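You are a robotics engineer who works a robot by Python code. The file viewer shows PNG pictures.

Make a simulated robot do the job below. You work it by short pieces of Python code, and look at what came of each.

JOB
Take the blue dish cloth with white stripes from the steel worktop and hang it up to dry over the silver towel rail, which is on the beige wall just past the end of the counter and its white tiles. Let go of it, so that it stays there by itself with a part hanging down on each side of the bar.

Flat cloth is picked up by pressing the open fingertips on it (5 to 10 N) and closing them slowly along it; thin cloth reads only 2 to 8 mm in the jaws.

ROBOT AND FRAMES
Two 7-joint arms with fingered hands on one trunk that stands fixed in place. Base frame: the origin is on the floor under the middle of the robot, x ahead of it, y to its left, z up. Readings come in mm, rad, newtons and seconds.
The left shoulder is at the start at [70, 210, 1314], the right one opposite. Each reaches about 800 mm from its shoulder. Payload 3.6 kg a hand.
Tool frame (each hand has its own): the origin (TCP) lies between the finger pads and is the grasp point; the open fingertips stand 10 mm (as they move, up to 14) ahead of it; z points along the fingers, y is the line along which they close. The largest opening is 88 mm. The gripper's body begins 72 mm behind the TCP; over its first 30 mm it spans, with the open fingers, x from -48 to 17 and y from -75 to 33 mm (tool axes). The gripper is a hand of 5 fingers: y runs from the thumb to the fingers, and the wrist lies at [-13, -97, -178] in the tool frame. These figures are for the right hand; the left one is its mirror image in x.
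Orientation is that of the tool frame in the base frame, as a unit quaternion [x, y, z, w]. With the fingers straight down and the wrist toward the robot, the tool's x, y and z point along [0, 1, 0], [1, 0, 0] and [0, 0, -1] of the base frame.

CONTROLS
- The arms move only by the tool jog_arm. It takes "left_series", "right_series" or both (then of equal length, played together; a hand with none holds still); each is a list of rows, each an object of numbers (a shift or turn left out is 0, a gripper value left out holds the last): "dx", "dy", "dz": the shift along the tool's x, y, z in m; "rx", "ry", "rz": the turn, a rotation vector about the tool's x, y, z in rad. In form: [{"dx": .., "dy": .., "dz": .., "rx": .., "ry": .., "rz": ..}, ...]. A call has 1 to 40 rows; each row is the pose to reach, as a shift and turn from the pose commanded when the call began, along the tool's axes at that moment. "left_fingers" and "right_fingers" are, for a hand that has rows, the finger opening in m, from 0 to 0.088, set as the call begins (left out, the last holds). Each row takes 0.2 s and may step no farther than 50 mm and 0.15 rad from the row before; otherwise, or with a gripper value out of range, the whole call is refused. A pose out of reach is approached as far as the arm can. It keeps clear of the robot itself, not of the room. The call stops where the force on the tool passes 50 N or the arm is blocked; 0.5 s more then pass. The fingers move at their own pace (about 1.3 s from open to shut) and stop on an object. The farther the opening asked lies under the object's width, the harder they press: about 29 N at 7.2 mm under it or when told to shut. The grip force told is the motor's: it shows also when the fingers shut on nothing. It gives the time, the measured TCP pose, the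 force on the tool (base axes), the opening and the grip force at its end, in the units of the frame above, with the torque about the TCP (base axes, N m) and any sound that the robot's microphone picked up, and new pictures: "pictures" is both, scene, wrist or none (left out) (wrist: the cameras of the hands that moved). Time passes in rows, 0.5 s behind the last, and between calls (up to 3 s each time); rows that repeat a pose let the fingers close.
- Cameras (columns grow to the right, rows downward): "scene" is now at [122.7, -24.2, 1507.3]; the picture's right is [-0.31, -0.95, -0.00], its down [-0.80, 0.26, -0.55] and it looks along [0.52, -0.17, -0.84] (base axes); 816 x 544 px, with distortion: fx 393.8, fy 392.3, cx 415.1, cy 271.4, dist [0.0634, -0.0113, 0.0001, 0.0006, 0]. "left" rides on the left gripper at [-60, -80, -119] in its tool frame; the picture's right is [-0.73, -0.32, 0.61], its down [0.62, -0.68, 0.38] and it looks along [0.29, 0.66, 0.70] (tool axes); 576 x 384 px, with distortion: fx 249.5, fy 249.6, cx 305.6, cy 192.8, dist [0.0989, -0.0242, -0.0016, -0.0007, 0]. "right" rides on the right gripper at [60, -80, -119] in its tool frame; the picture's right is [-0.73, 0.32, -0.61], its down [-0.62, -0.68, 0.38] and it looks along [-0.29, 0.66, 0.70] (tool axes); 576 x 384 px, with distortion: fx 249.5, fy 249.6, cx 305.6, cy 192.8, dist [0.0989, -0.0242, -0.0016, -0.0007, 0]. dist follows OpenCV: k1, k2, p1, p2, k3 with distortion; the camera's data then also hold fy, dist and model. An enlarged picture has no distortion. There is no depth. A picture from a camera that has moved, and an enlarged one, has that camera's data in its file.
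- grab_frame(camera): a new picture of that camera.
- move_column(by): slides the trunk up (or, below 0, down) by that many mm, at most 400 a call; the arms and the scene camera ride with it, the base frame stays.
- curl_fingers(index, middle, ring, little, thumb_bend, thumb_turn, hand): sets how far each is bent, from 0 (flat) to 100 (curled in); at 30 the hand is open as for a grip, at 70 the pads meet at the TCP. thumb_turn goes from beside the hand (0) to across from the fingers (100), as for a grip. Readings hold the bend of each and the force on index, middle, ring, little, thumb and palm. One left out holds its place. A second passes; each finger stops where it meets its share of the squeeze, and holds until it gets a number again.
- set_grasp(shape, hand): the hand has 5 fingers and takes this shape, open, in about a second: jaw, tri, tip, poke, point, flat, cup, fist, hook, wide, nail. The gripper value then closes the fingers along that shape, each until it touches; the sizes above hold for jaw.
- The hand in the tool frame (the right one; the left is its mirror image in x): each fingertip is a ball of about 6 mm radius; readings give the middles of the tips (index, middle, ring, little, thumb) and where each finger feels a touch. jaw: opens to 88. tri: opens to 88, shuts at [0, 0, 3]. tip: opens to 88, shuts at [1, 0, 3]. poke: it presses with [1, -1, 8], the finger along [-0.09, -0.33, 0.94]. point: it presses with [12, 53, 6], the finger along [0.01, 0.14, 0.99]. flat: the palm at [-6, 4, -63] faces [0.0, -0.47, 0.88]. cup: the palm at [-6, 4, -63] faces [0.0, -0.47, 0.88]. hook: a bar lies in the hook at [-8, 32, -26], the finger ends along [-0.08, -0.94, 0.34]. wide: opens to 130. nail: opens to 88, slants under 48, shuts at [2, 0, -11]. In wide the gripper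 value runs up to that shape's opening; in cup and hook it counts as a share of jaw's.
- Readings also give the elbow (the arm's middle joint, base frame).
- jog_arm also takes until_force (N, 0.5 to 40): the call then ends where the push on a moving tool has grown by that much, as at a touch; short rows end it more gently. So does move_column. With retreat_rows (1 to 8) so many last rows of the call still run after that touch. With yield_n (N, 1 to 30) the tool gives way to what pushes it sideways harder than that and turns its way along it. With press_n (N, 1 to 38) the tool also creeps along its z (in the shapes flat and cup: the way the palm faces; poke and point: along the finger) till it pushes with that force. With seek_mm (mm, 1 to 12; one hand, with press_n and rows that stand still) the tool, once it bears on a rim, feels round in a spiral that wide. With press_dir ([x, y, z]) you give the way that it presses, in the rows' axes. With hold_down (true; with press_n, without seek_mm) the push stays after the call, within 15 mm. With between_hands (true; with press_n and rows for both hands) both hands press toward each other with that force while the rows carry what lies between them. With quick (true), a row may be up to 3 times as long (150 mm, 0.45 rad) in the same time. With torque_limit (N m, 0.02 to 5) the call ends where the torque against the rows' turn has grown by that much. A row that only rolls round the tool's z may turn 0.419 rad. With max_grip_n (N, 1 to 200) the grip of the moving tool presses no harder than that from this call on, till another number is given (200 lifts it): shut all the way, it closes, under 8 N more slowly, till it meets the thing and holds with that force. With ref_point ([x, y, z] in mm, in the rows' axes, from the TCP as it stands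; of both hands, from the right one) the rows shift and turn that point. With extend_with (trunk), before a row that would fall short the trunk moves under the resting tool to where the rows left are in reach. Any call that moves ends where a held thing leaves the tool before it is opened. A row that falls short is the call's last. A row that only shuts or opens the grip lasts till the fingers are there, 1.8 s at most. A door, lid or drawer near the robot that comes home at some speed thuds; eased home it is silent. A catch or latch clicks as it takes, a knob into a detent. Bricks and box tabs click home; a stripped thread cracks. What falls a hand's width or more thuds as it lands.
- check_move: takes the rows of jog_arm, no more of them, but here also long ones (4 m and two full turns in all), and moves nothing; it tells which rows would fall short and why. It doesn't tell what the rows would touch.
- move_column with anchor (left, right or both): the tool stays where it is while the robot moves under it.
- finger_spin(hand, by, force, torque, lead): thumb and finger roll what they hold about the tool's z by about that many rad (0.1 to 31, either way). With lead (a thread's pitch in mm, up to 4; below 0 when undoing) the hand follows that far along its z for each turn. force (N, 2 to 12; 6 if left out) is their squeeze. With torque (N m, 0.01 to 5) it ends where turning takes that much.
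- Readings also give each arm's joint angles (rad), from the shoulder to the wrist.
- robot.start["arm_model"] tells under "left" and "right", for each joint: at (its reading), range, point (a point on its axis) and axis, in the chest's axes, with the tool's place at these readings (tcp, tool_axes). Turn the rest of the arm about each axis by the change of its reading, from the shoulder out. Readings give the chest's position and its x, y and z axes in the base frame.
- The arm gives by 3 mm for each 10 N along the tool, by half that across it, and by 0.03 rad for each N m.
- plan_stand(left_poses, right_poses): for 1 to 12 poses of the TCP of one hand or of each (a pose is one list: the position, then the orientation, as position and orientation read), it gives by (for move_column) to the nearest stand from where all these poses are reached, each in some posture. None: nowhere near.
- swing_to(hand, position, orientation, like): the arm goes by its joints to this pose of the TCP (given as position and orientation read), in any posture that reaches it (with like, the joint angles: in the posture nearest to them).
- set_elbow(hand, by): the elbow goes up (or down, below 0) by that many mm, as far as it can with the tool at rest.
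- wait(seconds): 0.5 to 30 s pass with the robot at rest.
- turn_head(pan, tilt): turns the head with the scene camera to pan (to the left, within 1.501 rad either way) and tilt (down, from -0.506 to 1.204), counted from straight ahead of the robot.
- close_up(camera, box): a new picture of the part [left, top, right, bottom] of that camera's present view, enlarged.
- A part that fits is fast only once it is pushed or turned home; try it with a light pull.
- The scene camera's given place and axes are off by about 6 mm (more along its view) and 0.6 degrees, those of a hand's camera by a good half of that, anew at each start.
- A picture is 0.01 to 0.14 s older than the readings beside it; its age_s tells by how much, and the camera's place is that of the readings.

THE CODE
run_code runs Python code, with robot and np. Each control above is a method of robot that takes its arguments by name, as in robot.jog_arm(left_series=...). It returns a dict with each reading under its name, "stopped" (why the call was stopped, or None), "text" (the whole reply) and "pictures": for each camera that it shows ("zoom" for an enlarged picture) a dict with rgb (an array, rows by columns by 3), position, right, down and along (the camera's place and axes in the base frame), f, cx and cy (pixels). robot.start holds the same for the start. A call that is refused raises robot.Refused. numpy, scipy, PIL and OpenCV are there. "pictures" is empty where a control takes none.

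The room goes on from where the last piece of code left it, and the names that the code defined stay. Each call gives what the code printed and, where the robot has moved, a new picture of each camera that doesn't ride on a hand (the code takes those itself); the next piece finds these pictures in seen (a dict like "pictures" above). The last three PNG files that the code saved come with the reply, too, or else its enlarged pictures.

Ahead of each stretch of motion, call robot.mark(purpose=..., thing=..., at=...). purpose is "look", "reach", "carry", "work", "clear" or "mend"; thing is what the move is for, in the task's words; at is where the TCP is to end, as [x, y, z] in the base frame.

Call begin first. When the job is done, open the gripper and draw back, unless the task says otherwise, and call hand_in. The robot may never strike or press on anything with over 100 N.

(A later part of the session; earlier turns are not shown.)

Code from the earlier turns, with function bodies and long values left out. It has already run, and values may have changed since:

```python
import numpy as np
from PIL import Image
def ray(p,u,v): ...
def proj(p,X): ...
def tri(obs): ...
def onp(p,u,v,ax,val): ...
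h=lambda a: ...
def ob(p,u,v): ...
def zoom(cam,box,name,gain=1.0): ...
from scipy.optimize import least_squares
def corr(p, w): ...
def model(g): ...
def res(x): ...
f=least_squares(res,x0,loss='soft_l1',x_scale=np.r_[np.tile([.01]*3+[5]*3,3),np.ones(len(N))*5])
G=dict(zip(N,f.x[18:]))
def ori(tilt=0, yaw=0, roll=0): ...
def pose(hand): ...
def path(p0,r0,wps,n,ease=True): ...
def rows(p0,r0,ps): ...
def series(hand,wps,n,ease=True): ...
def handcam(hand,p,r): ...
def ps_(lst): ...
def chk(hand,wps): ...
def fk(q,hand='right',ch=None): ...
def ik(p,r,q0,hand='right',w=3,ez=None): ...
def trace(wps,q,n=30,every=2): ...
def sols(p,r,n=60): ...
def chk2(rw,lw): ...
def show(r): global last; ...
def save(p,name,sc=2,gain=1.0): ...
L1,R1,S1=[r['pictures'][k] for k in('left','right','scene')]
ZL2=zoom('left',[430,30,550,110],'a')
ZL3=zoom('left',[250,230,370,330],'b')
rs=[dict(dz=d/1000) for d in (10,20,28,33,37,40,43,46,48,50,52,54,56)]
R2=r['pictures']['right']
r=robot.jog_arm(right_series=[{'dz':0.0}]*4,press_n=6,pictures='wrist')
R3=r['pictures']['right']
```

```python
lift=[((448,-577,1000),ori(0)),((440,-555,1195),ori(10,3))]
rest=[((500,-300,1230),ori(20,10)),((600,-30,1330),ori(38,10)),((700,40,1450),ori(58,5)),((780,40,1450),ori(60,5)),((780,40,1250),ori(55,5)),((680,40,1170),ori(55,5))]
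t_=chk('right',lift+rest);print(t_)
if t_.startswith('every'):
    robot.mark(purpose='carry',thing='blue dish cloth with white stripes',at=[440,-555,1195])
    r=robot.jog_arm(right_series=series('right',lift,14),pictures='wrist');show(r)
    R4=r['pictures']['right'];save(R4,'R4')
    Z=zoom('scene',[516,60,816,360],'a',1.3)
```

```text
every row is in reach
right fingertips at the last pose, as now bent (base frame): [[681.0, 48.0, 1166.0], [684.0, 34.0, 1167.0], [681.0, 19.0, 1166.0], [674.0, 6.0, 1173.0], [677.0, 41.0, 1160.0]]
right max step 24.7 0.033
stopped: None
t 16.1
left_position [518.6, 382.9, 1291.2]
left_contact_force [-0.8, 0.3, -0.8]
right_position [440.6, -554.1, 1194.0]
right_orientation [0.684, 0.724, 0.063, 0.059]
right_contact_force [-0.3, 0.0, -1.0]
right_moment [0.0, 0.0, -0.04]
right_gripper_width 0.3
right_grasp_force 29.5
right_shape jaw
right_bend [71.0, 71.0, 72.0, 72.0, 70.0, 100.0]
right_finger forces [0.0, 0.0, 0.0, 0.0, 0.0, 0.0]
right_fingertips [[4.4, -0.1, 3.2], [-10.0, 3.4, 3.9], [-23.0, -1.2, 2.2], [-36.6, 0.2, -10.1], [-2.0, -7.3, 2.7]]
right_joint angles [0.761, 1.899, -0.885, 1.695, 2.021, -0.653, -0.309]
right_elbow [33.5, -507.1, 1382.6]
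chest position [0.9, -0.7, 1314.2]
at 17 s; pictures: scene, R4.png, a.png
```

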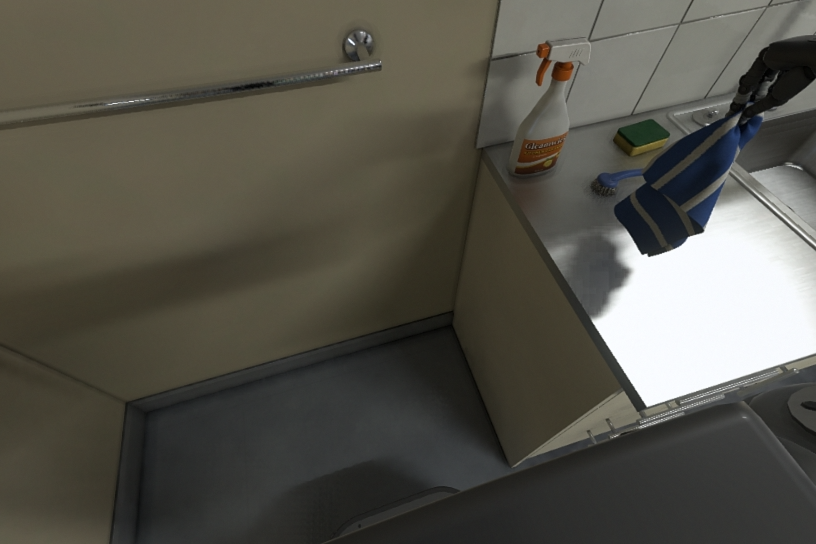

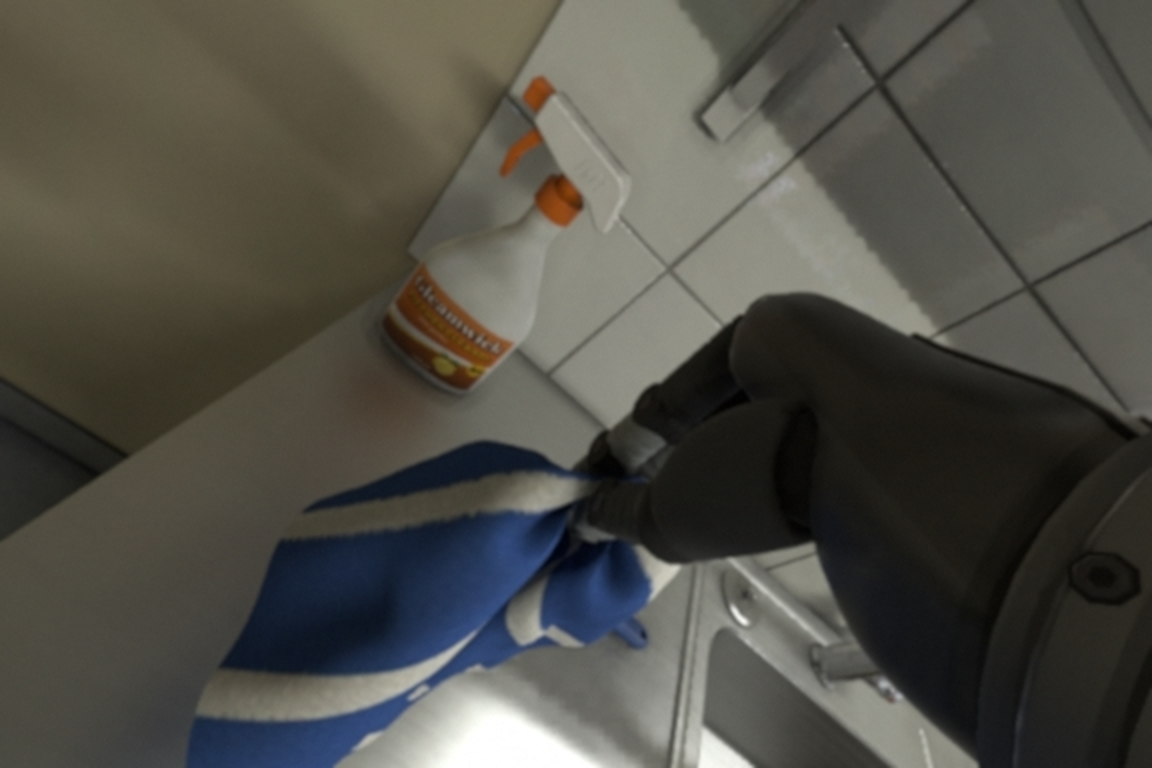

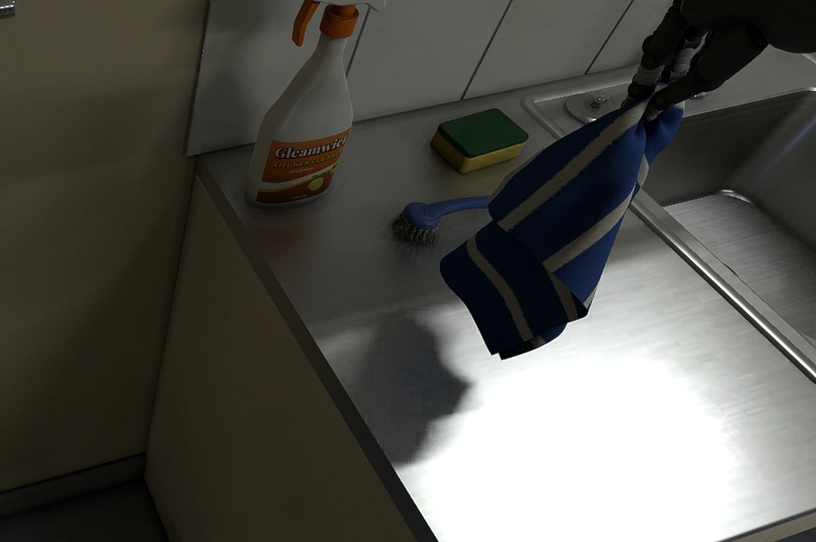

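```python
robot.mark(purpose='look',thing='silver towel rail',at=[440,-555,1195])
r=robot.turn_head(pan=0.10,tilt=0.45);last=dict(r);S5=r['pictures']['scene']
Zs5a=zoom('scene',[480,210,630,310],'a',1.3)
save(S5,'S5',1.5)
wp=[((500,-300,1240),ori(20,10)),((590,-50,1370),ori(40,10)),((640,40,1450),ori(55,5))]
p0,r0=pose('right');rs=series('right',wp,24)
t_=robot.check_move(right_series=rs)['text'];print(t_)
if t_.startswith('every'):
    robot.mark(purpose='carry',thing='blue dish cloth with white stripes',at=[640,40,1450])
    r=robot.jog_arm(right_series=rs,pictures='wrist');show(r)
    R6=r['pictures']['right'];save(R6,'R6')
    L6=robot.grab_frame(camera='left')['pictures']['left'];save(L6,'L6')
```

```text
right max step 36.8 0.071
every row is in reach
right fingertips at the last pose, as now bent (base frame): [[644.0, 46.0, 1448.0], [647.0, 31.0, 1449.0], [643.0, 18.0, 1447.0], [636.0, 4.0, 1454.0], [640.0, 39.0, 1441.0]]
stopped: None
t 26.3
left_position [518.0, 384.8, 1290.3]
left_contact_force [0.5, -0.4, 0.5]
right_position [639.1, 41.7, 1449.6]
right_orientation [0.6, 0.654, 0.338, 0.313]
right_contact_force [-0.3, -0.2, 0.5]
right_moment [0.0, 0.04, 0.01]
right_gripper_width 0.3
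right_grasp_force 28.6
right_shape jaw
right_bend [71.0, 70.0, 72.0, 72.0, 70.0, 100.0]
right_finger forces [0.0, 0.0, 0.0, 0.1, 0.0, 0.0]
right_fingertips [[4.7, -0.2, 3.2], [-10.0, 3.4, 3.9], [-23.0, -1.2, 2.2], [-36.6, 0.2, -10.1], [-2.0, -7.3, 2.7]]
right_joint angles [1.876, 0.271, -1.44, 1.609, 0.326, -1.3, 1.377]
right_elbow [357.5, -261.3, 1409.8]
chest position [3.1, 2.7, 1314.7]
at 27 s; pictures: scene, S5.png, R6.png, L6.png
```

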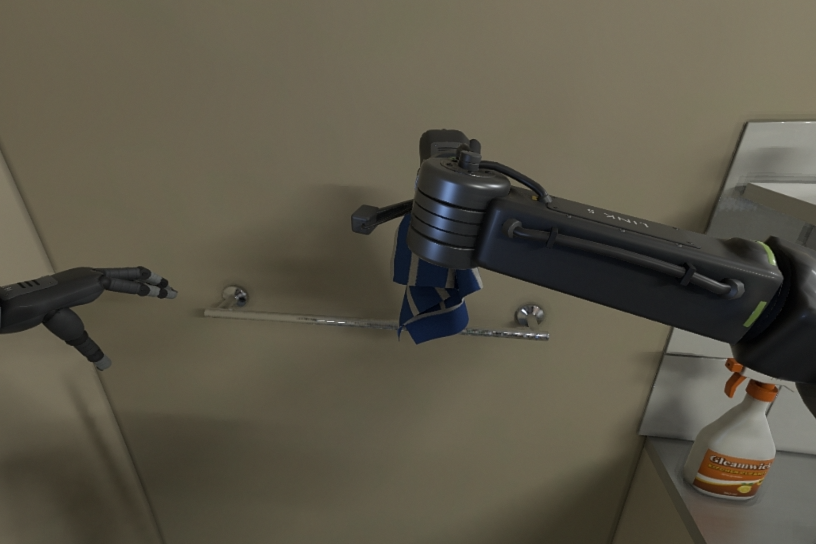

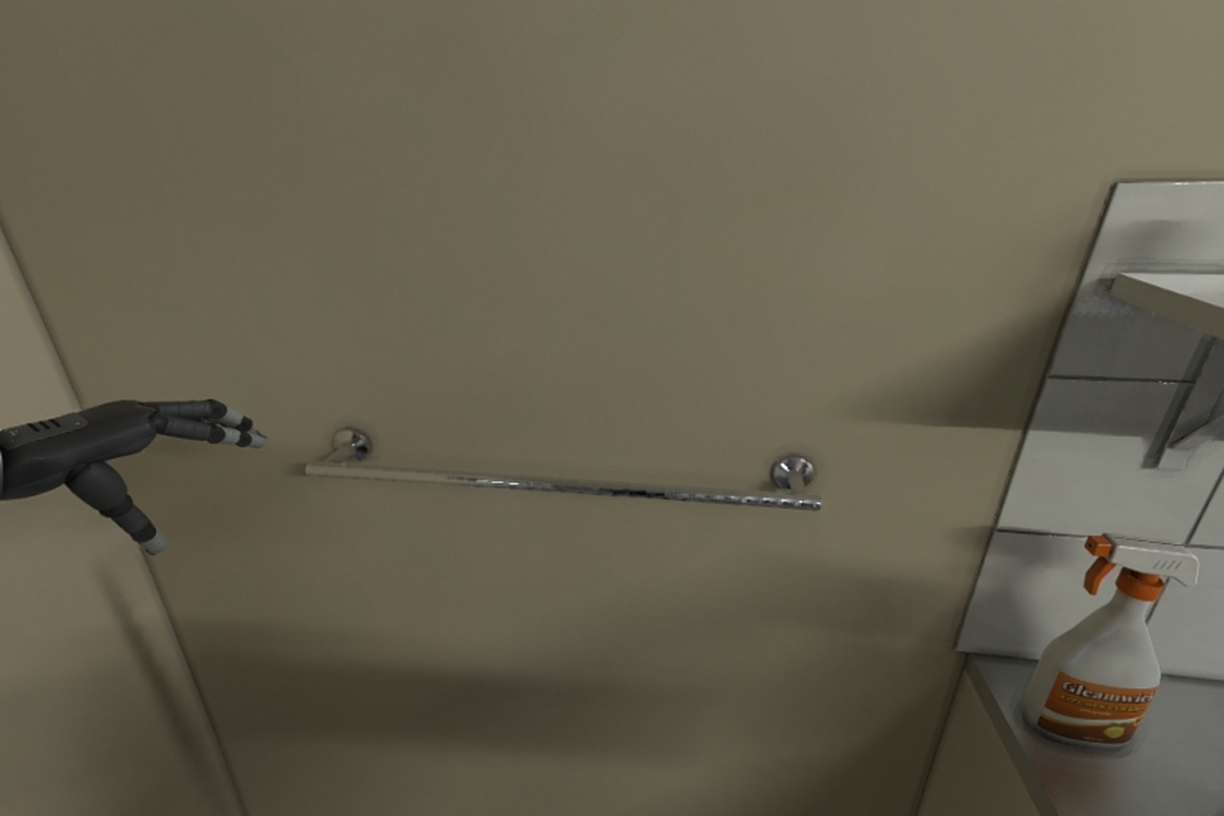

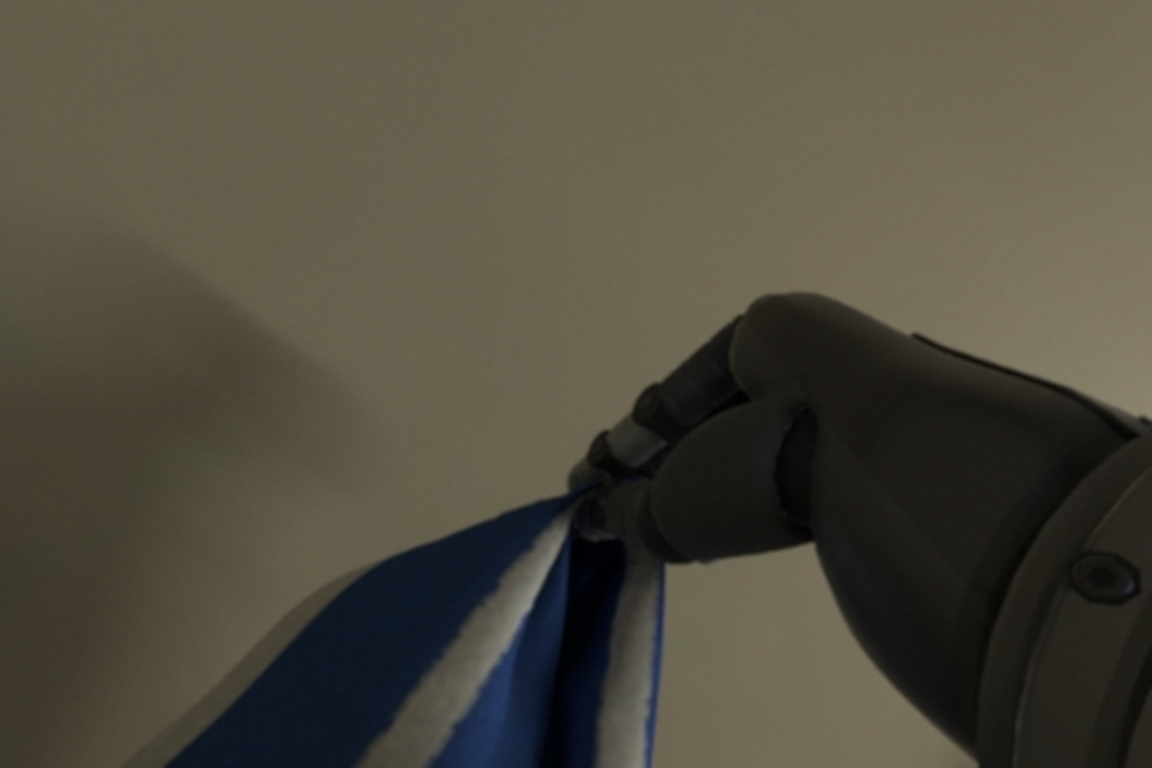

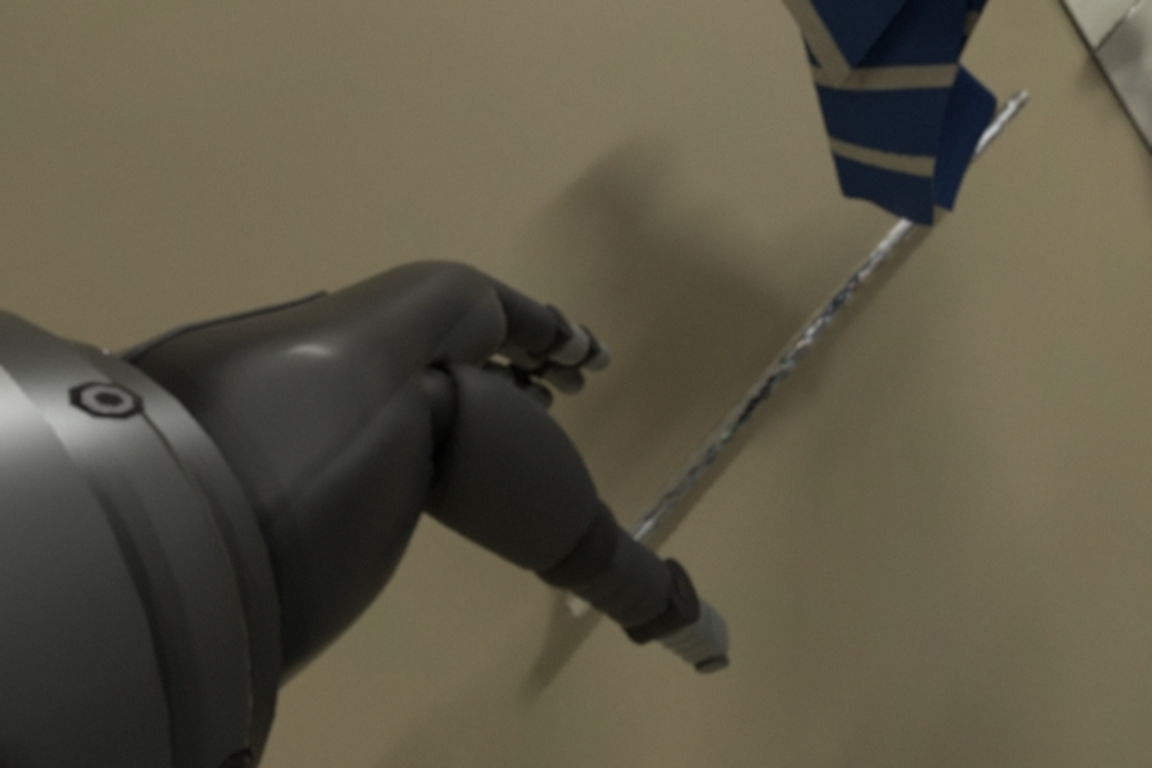

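```python
Zs6=zoom('scene',[350,230,530,350],'a',1.6)
ZL6=zoom('left',[360,0,540,120],'b',1.6)
Zs6r=zoom('scene',[490,285,580,345],'c',1.4)
Zs6l=robot.close_up(camera='scene',box=[180,270,270,330])['pictures']['zoom']
im=np.vstack([Zs6r['rgb'],Zs6l['rgb']]);Image.fromarray(np.clip(im*1.4,0,255).astype(np.uint8)).save('c.png');print(im.shape,Zs6['rgb'].shape,ZL6['rgb'].shape)
```

```text
(1084, 816, 3) (542, 816, 3) (384, 576, 3)
at 29 s; pictures: a.png, b.png, c.png
```

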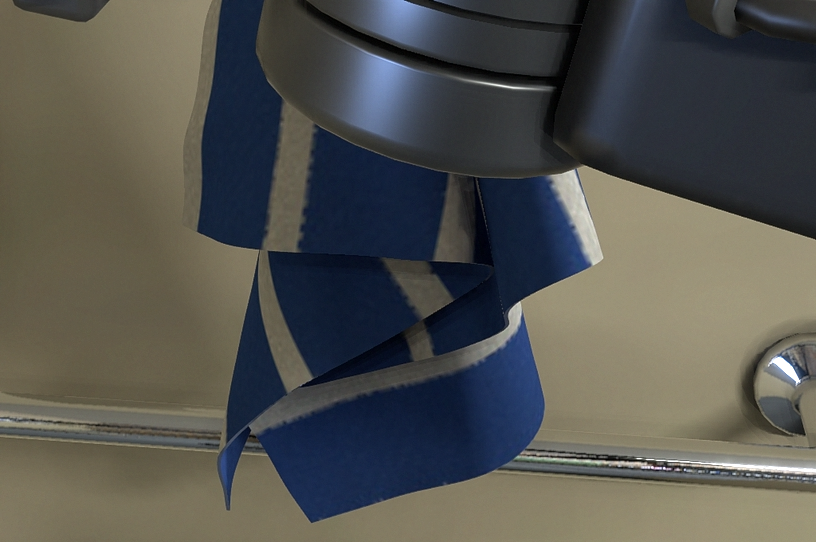

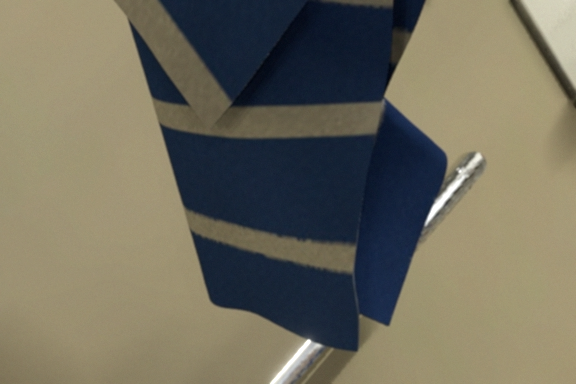

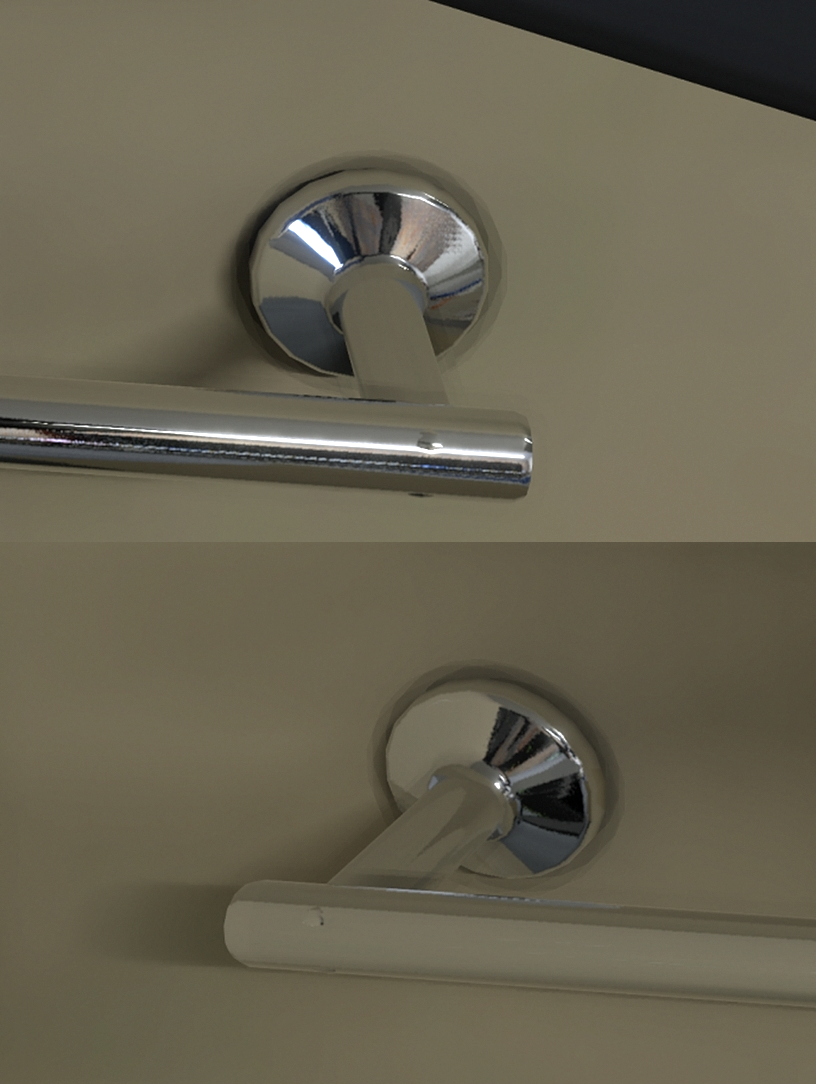

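```python
names2=dict(G);names2.update(ey2=440,py2=420)
for k in('c3x','c3y'):names2.pop(k)
N=list(names2)
model0=model
def model(g):
    pts,lines=model0(g)
    pts[0][1].extend([('l',ZL2,380,95,6),('s',Zs6r,526,455,6)])
    pts[1][1].extend([('l',ZL2,198,203,6),('s',Zs6r,369,273,6)])
    pts[2][1].extend([('s',S5,957/1.5,651/1.5,1),('r',R4,h(409),h(250),1.5)])
    pts[3][1].extend([('r',R1,h(280),h(128),1.5)])
    pts.append(([g['bx'],g['ey2'],g['bz']],[('l',ZL3,199,291,6),('s',Zs6l,240,923-542,6)]))
    pts.append(([g['wx']-2,g['ey2']-(g['py']-g['ey']),g['bz']],[('s',Zs6l,497,779-542,6)]))
    lines[3][2][:]=lines[3][2][:2]+[('s',S5,1115/1.5,182/1.5,1)]
    return pts,lines
def res2(x):
    g=dict(zip(N,x[18:]));return np.r_[res(x),(g['tz']+3-909.5)/2]
x0=np.r_[f.x[:18],[names2[k] for k in N]]
f2=least_squares(res2,x0,loss='soft_l1',x_scale=np.r_[np.tile([.01]*3+[5]*3,3),np.ones(len(N))*5])
cov=np.linalg.pinv(f2.jac.T@f2.jac)
print(f2.x[:18].reshape(3,6)*[1000,1000,1000,1,1,1]);print({k:(round(float(v),1),round(float(e),1)) for k,v,e in zip(N,f2.x[18:],np.sqrt(np.diag(cov))[18:])})
print(f2.fun.round(1))
W={'s':f2.x[0:6],'l':f2.x[6:12],'r':f2.x[12:18]};G=dict(zip(N,f2.x[18:]))
a_,b_=corr(Zs6,W['s']),corr(ZL6,W['l'])
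print('corner A',tri([(a_,229,510),(b_,358,350)]))
print('corner B',tri([(a_,311,521),(b_,389,324)]))
print('top-left corner',tri([(a_,184,226),(b_,213,126)]))
print('right bulge',tri([(a_,540,425),(b_,446,160)]))
print('stripe at edge',tri([(a_,252,432),(b_,354,272)]))
for yy in (60,80,100): print('rear fold at y',yy,onp(b_,212,302,1,yy))
print('bar dia',92/Zs6r['f']*np.dot(np.array([G['bx'],-150,G['bz']])-Zs6r['position'],Zs6r['along']))
```

```text
[[  9.58  -4.97 -11.86   2.35  -2.25  -6.12]
 [ -4.73  -0.3   -0.72  -0.2    2.1   -2.18]
 [ -2.22   1.56   0.14  -0.87   0.43  -0.65]]
{'wx': (798.6, 2.2), 'bx': (731.5, 1.9), 'bz': (1171.9, 2.0), 'ey': (-158.1, 2.1), 'py': (-137.9, 2.1), 'tz': (906.2, 1.7), 'ty': (-385.3, 2.4), 'tx': (797.5, 2.7), 'cy': (-398.3, 4.6), 'c1x': (515.6, 2.1), 'c1y': (-428.7, 2.1), 'c2x': (507.3, 2.8), 'c2y': (-733.1, 3.4), 'ly': (800.6, 7.5), 'fx': (218.0, 7.8), 'sx': (781.5, 5.6), 'sy': (785.2, 8.1), 'sz': (100.4, 10.2), 'ky': (-402.4, 2.4), 'kx': (176.7, 2.1), 'ey2': (455.3, 2.7), 'py2': (258.8, 0.0)}
[ 1.4 -0.7 -1.7  0.6 -0.6 -1.  -0.9 -0.1 -0.1 -0.1  0.8 -0.6 -0.4  0.3  0.  -0.3  0.2 -0.2 -0.3  0.2  0.2  0.1 -0.5  0.7 -1.4  0.5  0.3  0.3 -0.2 -0.  -0.2 -0.3 -0.
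  0.2  0.7 -0.4 -0.2 -0.4 -0.3  0.4 -0.1  0.3 -0.4 -0.9 -0.3 -0.1  0.2  0.6  0.4 -0.1  0.5 -0.2 -0.3 -0.2 -0.2 -0.2 -0.1  0.6 -0.4  0.   1.  -0.8  0.4  0.3 -1.3 -0.3
  0.4 -0.3  0.7  0.5 -0.4 -0.4 -0.2 -0.3  0.4 -0.1 -1.2  0.3  0.4 -0.2 -0.5  0.4  0.3  0.2  0.1 -0.2 -0.9 -0.7  0.5 -2.2  1.4 -1.2  8.2 -0.1  0.7  0.9 -0.3 -0.5 -1.6
 -1.7 -0.2]
corner A (array([ 650. ,   84.9, 1192.8]), [0.1, 0.1])
corner B (array([ 655. ,   56.7, 1186.8]), [0.3, 0.3])
top-left corner (array([ 634.4,   96. , 1310. ]), [0.3, 0.3])
right bulge (array([ 655.1,  -20.7, 1225. ]), [6.8, 6.8])
stripe at edge (array([ 641.4,   75.4, 1226.4]), [4.2, 4.2])
rear fold at y 60 [ 724.    60.  1234.8]
rear fold at y 80 [ 703.1   80.  1241. ]
rear fold at y 100 [ 682.3  100.  1247.3]
bar dia 17.407309355647385
at 29 s; pictures: none, as the robot has not moved
```

```python
wp=[((700,43,1460),ori(58,5)),((775,45,1460),ori(61,5))]
rs=series('right',wp,12)
t_=robot.check_move(right_series=rs)['text'];print(t_)
print(chk('right',wp+[((775,45,1300),ori(58,5)),((770,45,1260),ori(58,5)),((700,45,1215),ori(58,5)),((675,45,1150),ori(58,5))]))
if t_.startswith('every'):
    robot.mark(purpose='carry',thing='blue dish cloth with white stripes',at=[775,45,1460])
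    r=robot.jog_arm(right_series=rs);show(r)
    Zs7=zoom('scene',[340,220,520,340],'a',1.6)
    ZL7=zoom('left',[310,0,520,140],'b',1.6)
    R7=robot.grab_frame(camera='right')['pictures']['right'];save(R7,'R7',1.5,1.4)
```

```text
right max step 14.3 0.013
every row is in reach
right fingertips at the last pose, as now bent (base frame): [[779.0, 49.0, 1459.0], [783.0, 35.0, 1460.0], [779.0, 21.0, 1458.0], [771.0, 7.0, 1464.0], [776.0, 42.0, 1452.0]]
every row is in reach
right fingertips at the last pose, as now bent (base frame): [[680.0, 50.0, 1148.0], [683.0, 36.0, 1149.0], [679.0, 22.0, 1148.0], [672.0, 8.0, 1154.0], [676.0, 43.0, 1142.0]]
stopped: None
t 32.1
left_position [518.1, 385.0, 1290.2]
left_contact_force [-0.2, -0.2, 0.0]
right_position [778.8, 44.7, 1458.4]
right_orientation [0.583, 0.635, 0.376, 0.341]
right_contact_force [0.3, -0.2, -0.3]
right_moment [-0.02, 0.01, -0.01]
right_gripper_width 0.3
right_grasp_force 29.0
right_shape jaw
right_bend [71.0, 70.0, 72.0, 72.0, 70.0, 100.0]
right_finger forces [0.1, 0.0, 0.0, 0.1, 0.0, 0.0]
right_fingertips [[5.6, 1.2, 4.0], [-10.0, 3.4, 3.9], [-23.0, -1.2, 2.2], [-36.6, 0.2, -10.1], [-2.0, -7.3, 2.7]]
right_joint angles [1.81, 0.005, -1.454, 0.84, 0.154, -0.764, 1.37]
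right_elbow [367.6, -182.3, 1389.4]
chest position [4.2, 2.7, 1312.9]
at 33 s; pictures: scene, a.png, b.png, R7.png
```

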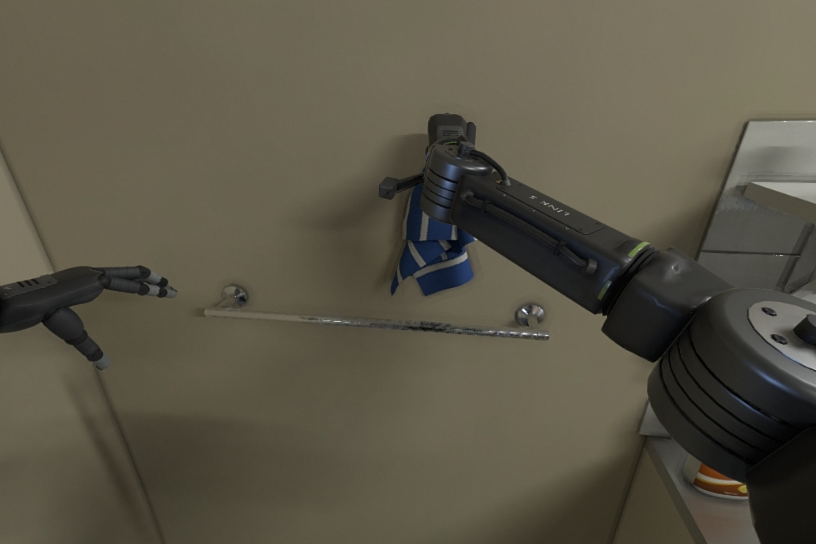

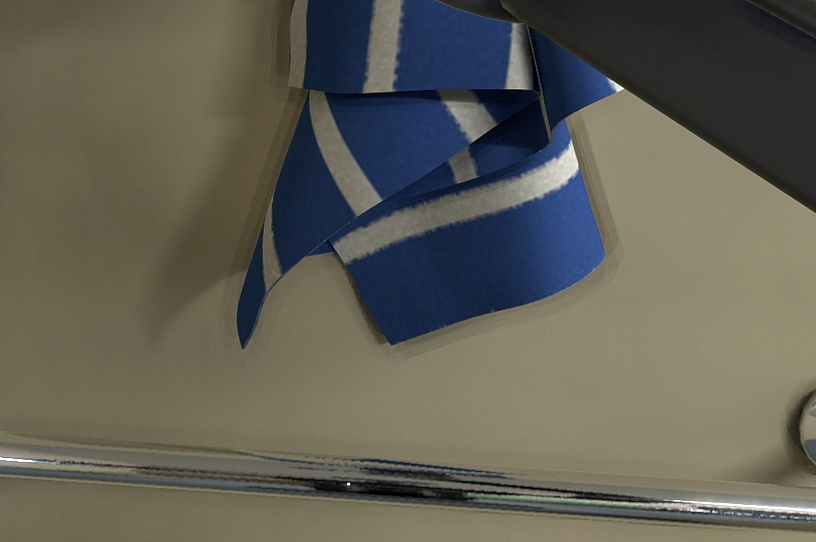

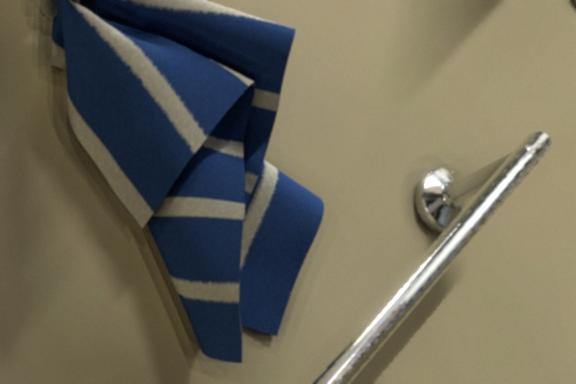

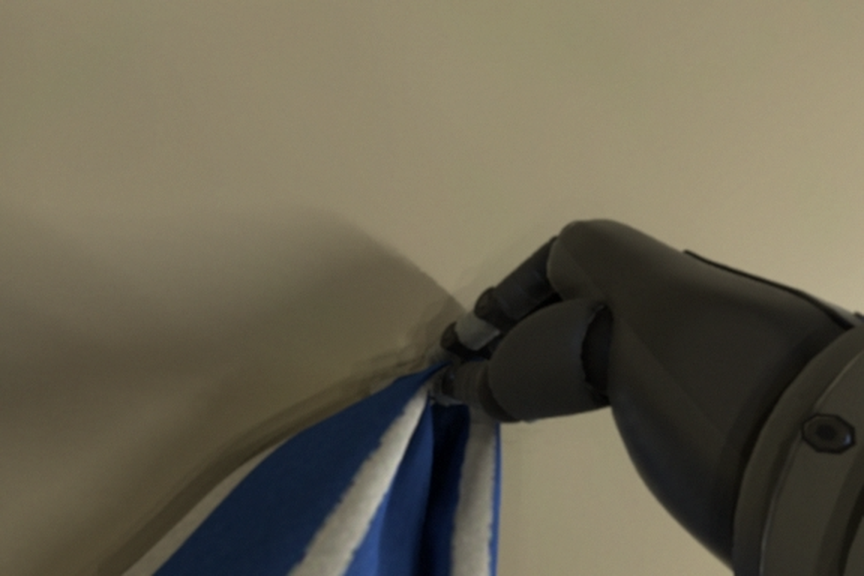

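```python
a_,b_=corr(Zs7,W['s']),corr(ZL7,W['l'])
print('corner A',tri([(a_,244,349),(b_,241,362)]))
print('corner B',tri([(a_,391,344),(b_,277,335)]))
print('top-left corner',tri([(a_,290,86),(b_,142,228)]))
print('top-right corner',tri([(a_,626,90),(b_,295,30)]))
print('left front fold',tri([(a_,540,93),(b_,254,83)]))
print('right front fold',tri([(a_,550,142),(b_,266,160)]))
print('right bulge',tri([(a_,605,255),(b_,323,205)]))
```

```text
corner A (array([ 763.5,  114. , 1211.4]), [2.4, 2.4])
corner B (array([ 794.4,   56.7, 1197.7]), [0.3, 0.3])
top-left corner (array([ 779.5,   97.3, 1317.7]), [1.4, 1.4])
top-right corner (array([ 722.2,  -26.8, 1342.3]), [0.3, 0.3])
left front fold (array([ 738.1,    2.5, 1335.2]), [1.1, 1.1])
right front fold (array([ 775. ,   -4.2, 1296.7]), [3.7, 3.7])
right bulge (array([ 784.2,  -28.9, 1244.9]), [4.6, 4.6])
at 33 s; pictures: none, as the robot has not moved
```

```python
wp=[((774,45,1390),ori(60,5)),((765,45,1295),ori(58,5))]
rs=series('right',wp,14)
robot.mark(purpose='carry',thing='blue dish cloth with white stripes',at=[765,45,1295])
r=robot.jog_arm(right_series=rs);show(r)
Zs8=zoom('scene',[330,250,540,390],'a',1.6)
ZL8=zoom('left',[330,50,540,190],'b',1.6)
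R8=robot.grab_frame(camera='right')['pictures']['right'];save(R8,'R8',1.5,1.4)
```

```text
right max step 14.6 0.006
stopped: None
t 36.9
left_position [518.4, 385.2, 1290.1]
left_contact_force [0.1, 0.1, 0.7]
right_position [764.6, 43.8, 1295.0]
right_orientation [0.59, 0.646, 0.356, 0.33]
right_contact_force [-0.3, 0.2, -0.4]
right_moment [0.0, 0.01, -0.02]
right_gripper_width 0.3
right_grasp_force 29.0
right_shape jaw
right_bend [71.0, 70.0, 72.0, 72.0, 70.0, 100.0]
right_finger forces [0.0, 0.0, 0.1, 0.1, 0.0, 0.1]
right_fingertips [[5.6, 1.2, 4.0], [-10.0, 3.4, 3.9], [-23.0, -1.2, 2.2], [-36.6, 0.2, -10.1], [-2.0, -7.3, 2.7]]
right_joint angles [1.571, 0.119, -1.571, 1.117, -0.115, -0.915, 1.637]
right_elbow [374.0, -217.7, 1311.4]
chest position [3.8, 2.4, 1310.8]
at 38 s; pictures: scene, a.png, b.png, R8.png
```

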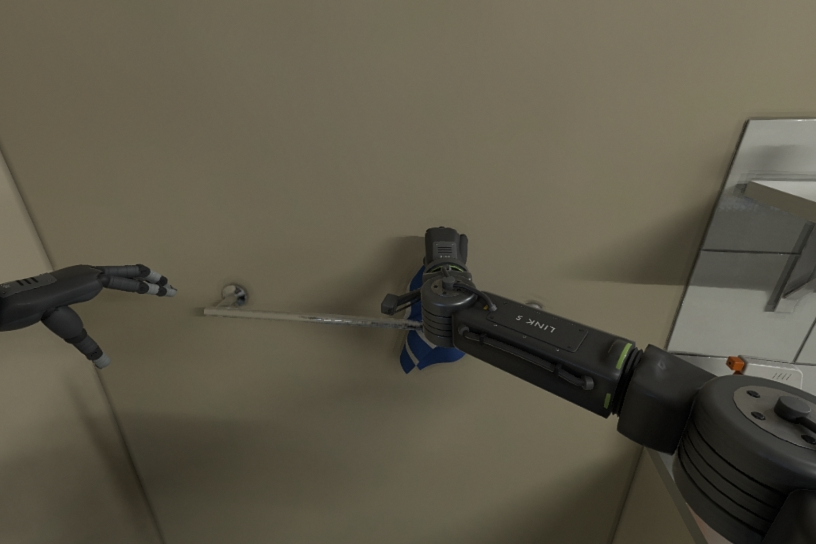

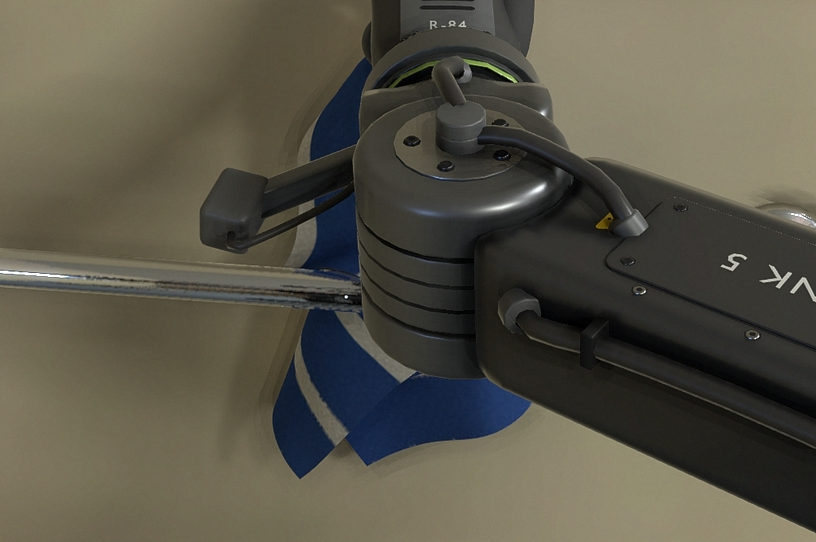

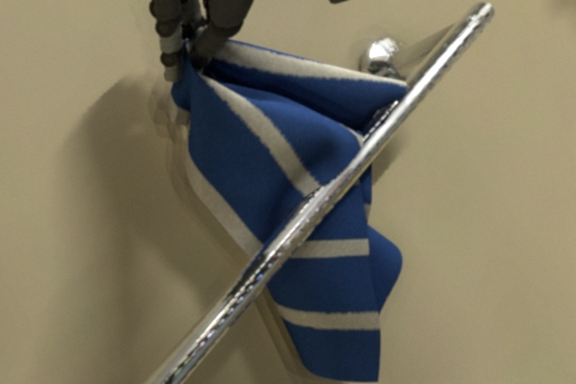

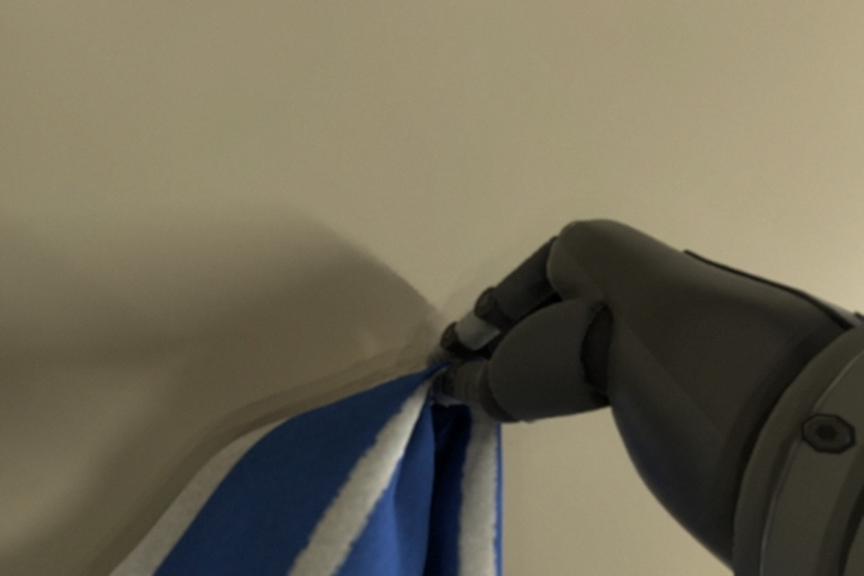

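```python
BX,BZ=G['bx'],G['bz']
def arc(a,rad): return (BX-rad*np.sin(np.radians(a)),45,BZ+rad*np.cos(np.radians(a)))
wp=[(arc(a,rad),ori(t,5)) for a,rad,t in ((10,123,58),(35,120,58),(60,118,58),(90,116,59),(120,114,60),(148,112,60))]
print([np.round(w[0]) for w in wp])
rs=series('right',wp,20)
t_=robot.check_move(right_series=rs)['text'];print(t_)
if t_.startswith('every'):
    robot.mark(purpose='carry',thing='blue dish cloth with white stripes',at=[float(v) for v in np.round(wp[-1][0])])
    r=robot.jog_arm(right_series=rs);show(r)
    Zs9=zoom('scene',[330,280,540,420],'a',1.6)
    ZL9=zoom('left',[366,70,576,210],'b',1.6)
    R9=robot.grab_frame(camera='right')['pictures']['right'];save(R9,'R9',1.5,1.4)
```

```text
[array([ 710.,   45., 1293.]), array([ 663.,   45., 1270.]), array([ 629.,   45., 1231.]), array([ 616.,   45., 1172.]), array([ 633.,   45., 1115.]), array([ 672.,   45., 1077.])]
right max step 21.7 0.008
every row is in reach
right fingertips at the last pose, as now bent (base frame): [[674.0, 51.0, 1077.0], [677.0, 37.0, 1078.0], [674.0, 23.0, 1076.0], [666.0, 10.0, 1083.0], [670.0, 44.0, 1070.0]]
stopped: None
t 43.2
left_position [518.1, 384.9, 1290.2]
left_contact_force [-0.6, 0.9, -0.1]
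right_position [671.5, 46.6, 1077.0]
right_orientation [0.587, 0.638, 0.369, 0.335]
right_contact_force [-0.1, 0.6, 0.8]
right_moment [0.0, 0.01, -0.02]
right_gripper_width 0.3
right_grasp_force 29.4
right_shape jaw
right_bend [71.0, 70.0, 72.0, 72.0, 70.0, 100.0]
right_finger forces [0.0, 0.0, 0.0, 0.1, 0.0, 0.0]
right_fingertips [[5.6, 1.2, 4.0], [-10.0, 3.4, 3.9], [-23.0, -1.2, 2.2], [-36.6, 0.2, -10.1], [-2.0, -7.3, 2.7]]
right_joint angles [0.96, 0.169, -1.438, 1.302, -0.803, -1.077, 1.803]
right_elbow [321.4, -236.2, 1139.0]
chest position [2.3, 2.0, 1313.0]
at 44 s; pictures: scene, a.png, b.png, R9.png
```

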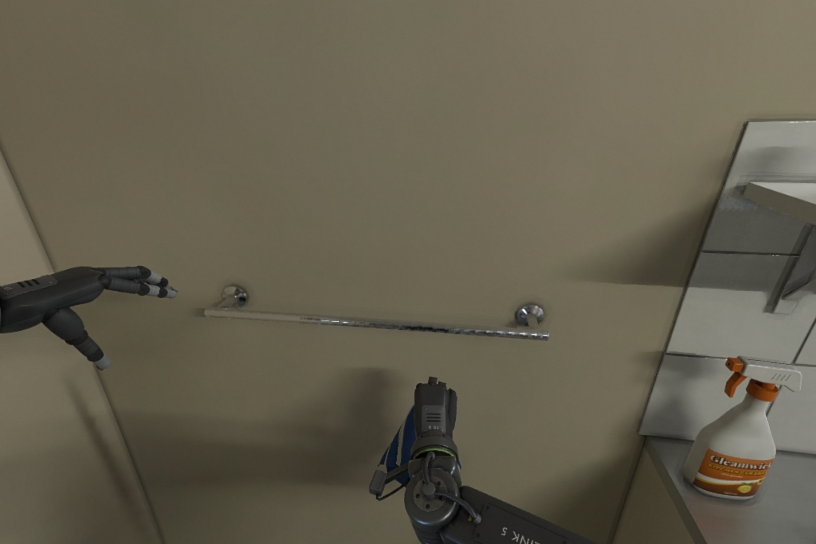

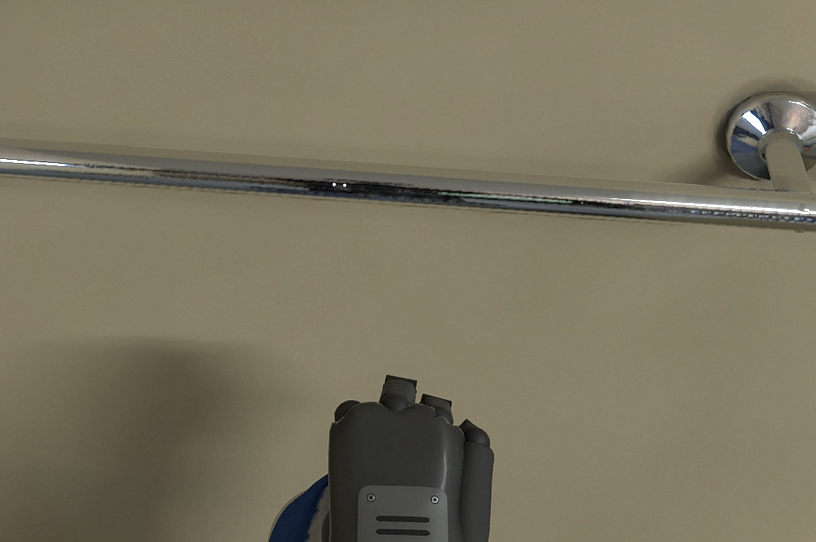

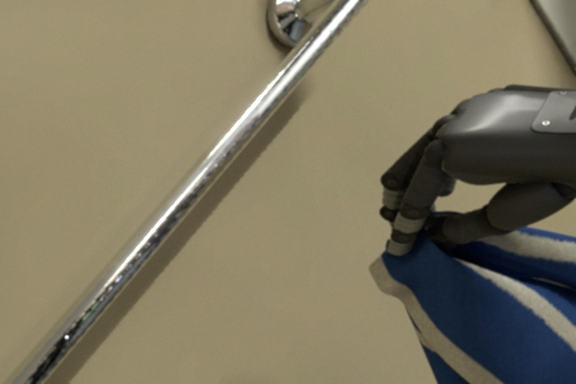

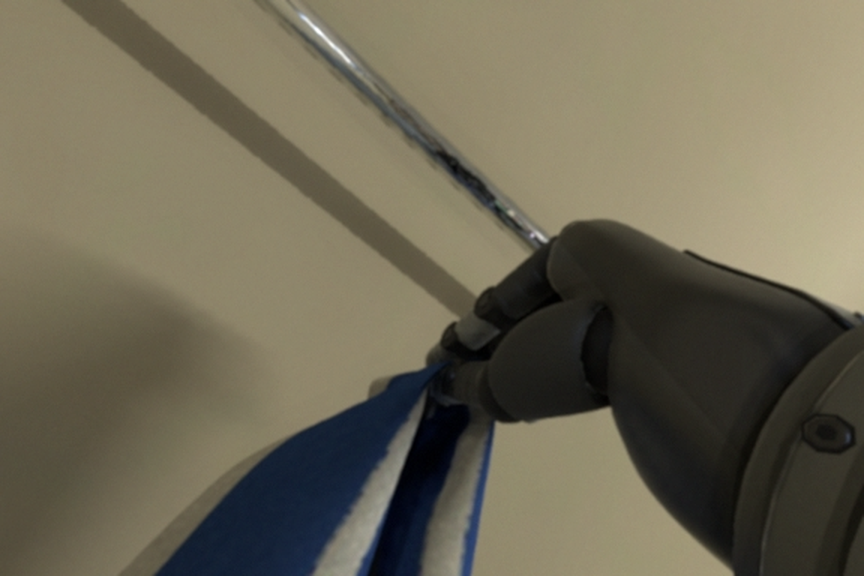

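```python
wp=[((635,45,1170),ori(60,5)),((635,45,1380),ori(60,5)),((680,45,1458),ori(60,5)),((774,45,1460),ori(61,5))]
rs=series('right',wp,26)
t_=robot.check_move(right_series=rs)['text'];print(t_)
print(chk('right',wp+[((770,45,1300),ori(58,5)),((762,45,1228),ori(58,5)),((700,45,1220),ori(65,5)),((676,45,1170),ori(80,5)),((680,45,1120),ori(90,5)),((682,45,1070),ori(95,5)),((600,45,1060),ori(90,5))]))
if t_.startswith('every'):
    robot.mark(purpose='mend',thing='blue dish cloth with white stripes',at=[774,45,1460])
    r=robot.jog_arm(right_series=rs);show(r)
    Zs10=zoom('scene',[340,220,520,340],'a',1.6)
    ZL10=zoom('left',[310,0,520,140],'b',1.6)
```

```text
right max step 28.5 0.004
every row is in reach
right fingertips at the last pose, as now bent (base frame): [[775.0, 50.0, 1461.0], [778.0, 36.0, 1462.0], [774.0, 22.0, 1460.0], [766.0, 8.0, 1466.0], [771.0, 43.0, 1454.0]]
right hand would fall short: row 10 (row 10: joint 6 at its end (1 is at the shoulder); short by 9.0 mm and 0.017 rad; another posture of the arm reaches the last pose; with extend_with the robot looks for a place from which the rows are in reach)
right fingertips at the last pose, as now bent (base frame): [[602.0, 50.0, 1061.0], [605.0, 35.0, 1063.0], [603.0, 22.0, 1059.0], [593.0, 8.0, 1060.0], [603.0, 43.0, 1053.0]]
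stopped: None
t 53.4
left_position [518.0, 384.9, 1290.1]
left_contact_force [-1.6, -0.7, -0.9]
right_position [771.3, 45.9, 1462.0]
right_orientation [0.582, 0.635, 0.375, 0.342]
right_contact_force [0.6, 0.8, -0.5]
right_moment [-0.04, 0.01, 0.02]
right_gripper_width 0.3
right_grasp_force 29.0
right_shape jaw
right_bend [71.0, 70.0, 72.0, 72.0, 70.0, 100.0]
right_finger forces [0.0, 0.1, 0.0, 0.0, 0.1, 0.0]
right_fingertips [[4.8, -1.3, 2.9], [-10.0, 3.4, 3.9], [-23.0, -1.2, 2.2], [-36.6, 0.2, -10.1], [-2.0, -7.3, 2.7]]
right_joint angles [1.637, -0.024, -1.08, 0.899, -0.056, -0.81, 1.129]
right_elbow [371.0, -178.9, 1351.3]
chest position [5.1, 2.3, 1319.1]
at 54 s; pictures: scene, a.png, b.png
```

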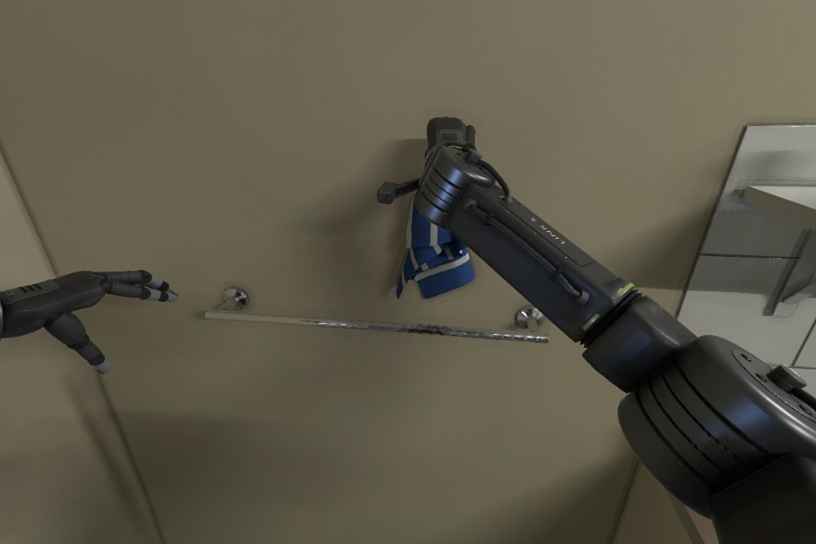

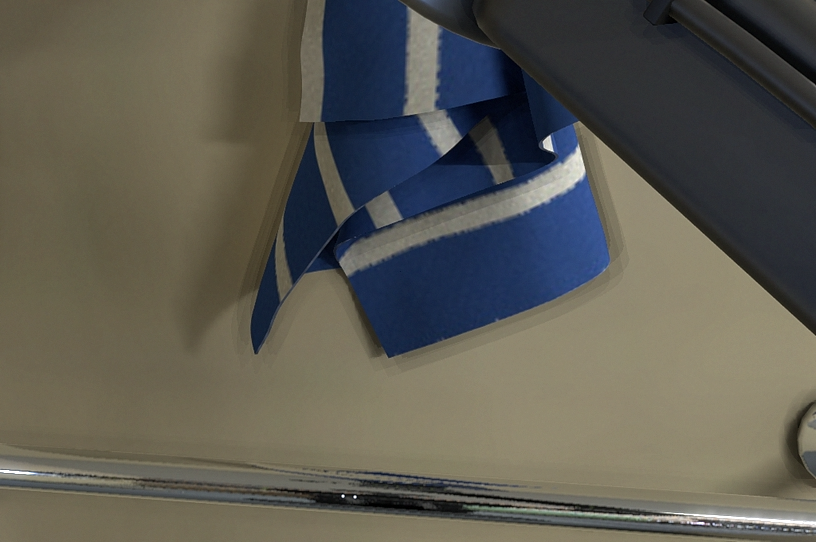

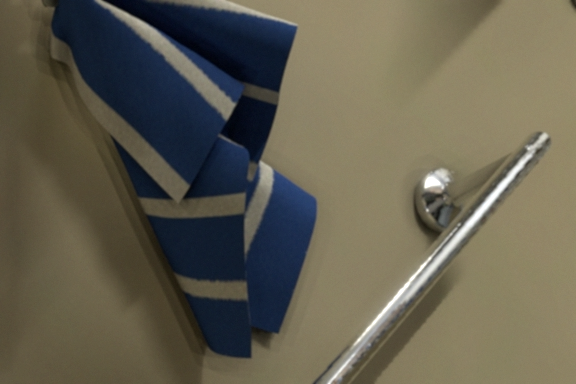

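```python
a_,b_=corr(Zs10,W['s']),corr(ZL10,W['l'])
print('corner A',tri([(a_,256,353),(b_,250,357)]),'corner B',tri([(a_,389,357),(b_,278,333)]),'top-left',tri([(a_,301,121),(b_,179,202)]))
wp=[((778,45,1380),ori(60,5)),((778,45,1280),ori(58,5)),((768,45,1230),ori(56,5))]
rs=series('right',wp,16)
t_=robot.check_move(right_series=rs)['text'];print(t_)
if t_.startswith('every'):
    robot.mark(purpose='carry',thing='blue dish cloth with white stripes',at=[768,45,1230])
    r=robot.jog_arm(right_series=rs);show(r)
    Zs11=zoom('scene',[330,270,540,410],'a',1.6)
    ZL11=zoom('left',[350,70,560,230],'b',1.6)
    R11=robot.grab_frame(camera='right')['pictures']['right'];save(R11,'R11',1.5,1.4)
```

```text
corner A (array([ 763.1,  108.6, 1212.4]), [0.7, 0.7]) corner B (array([ 791.7,   57.2, 1199. ]), [0.2, 0.2]) top-left (array([ 751.2,   88.5, 1317.6]), [1.7, 1.7])
right max step 18.3 0.012
every row is in reach
right fingertips at the last pose, as now bent (base frame): [[772.0, 49.0, 1227.0], [775.0, 34.0, 1229.0], [772.0, 21.0, 1228.0], [765.0, 7.0, 1235.0], [768.0, 41.0, 1222.0]]
stopped: None
t 58.2
left_position [518.1, 385.0, 1290.2]
left_contact_force [0.6, 0.0, 0.7]
right_position [770.0, 41.6, 1228.9]
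right_orientation [0.596, 0.651, 0.344, 0.32]
right_contact_force [-0.8, -0.4, -0.7]
right_moment [0.01, 0.0, -0.01]
right_gripper_width 0.3
right_grasp_force 28.9
right_shape jaw
right_bend [71.0, 70.0, 72.0, 72.0, 70.0, 100.0]
right_finger forces [0.1, 0.0, 0.0, 0.0, 0.0, 0.1]
right_fingertips [[4.9, 0.6, 3.2], [-10.0, 3.4, 3.9], [-23.0, -1.2, 2.2], [-36.6, 0.2, -10.1], [-2.0, -7.3, 2.7]]
right_joint angles [1.23, 0.051, -1.18, 1.04, -0.442, -0.805, 1.443]
right_elbow [364.8, -196.9, 1226.1]
chest position [5.1, 2.2, 1318.8]
at 59 s; pictures: scene, a.png, b.png, R11.png
```

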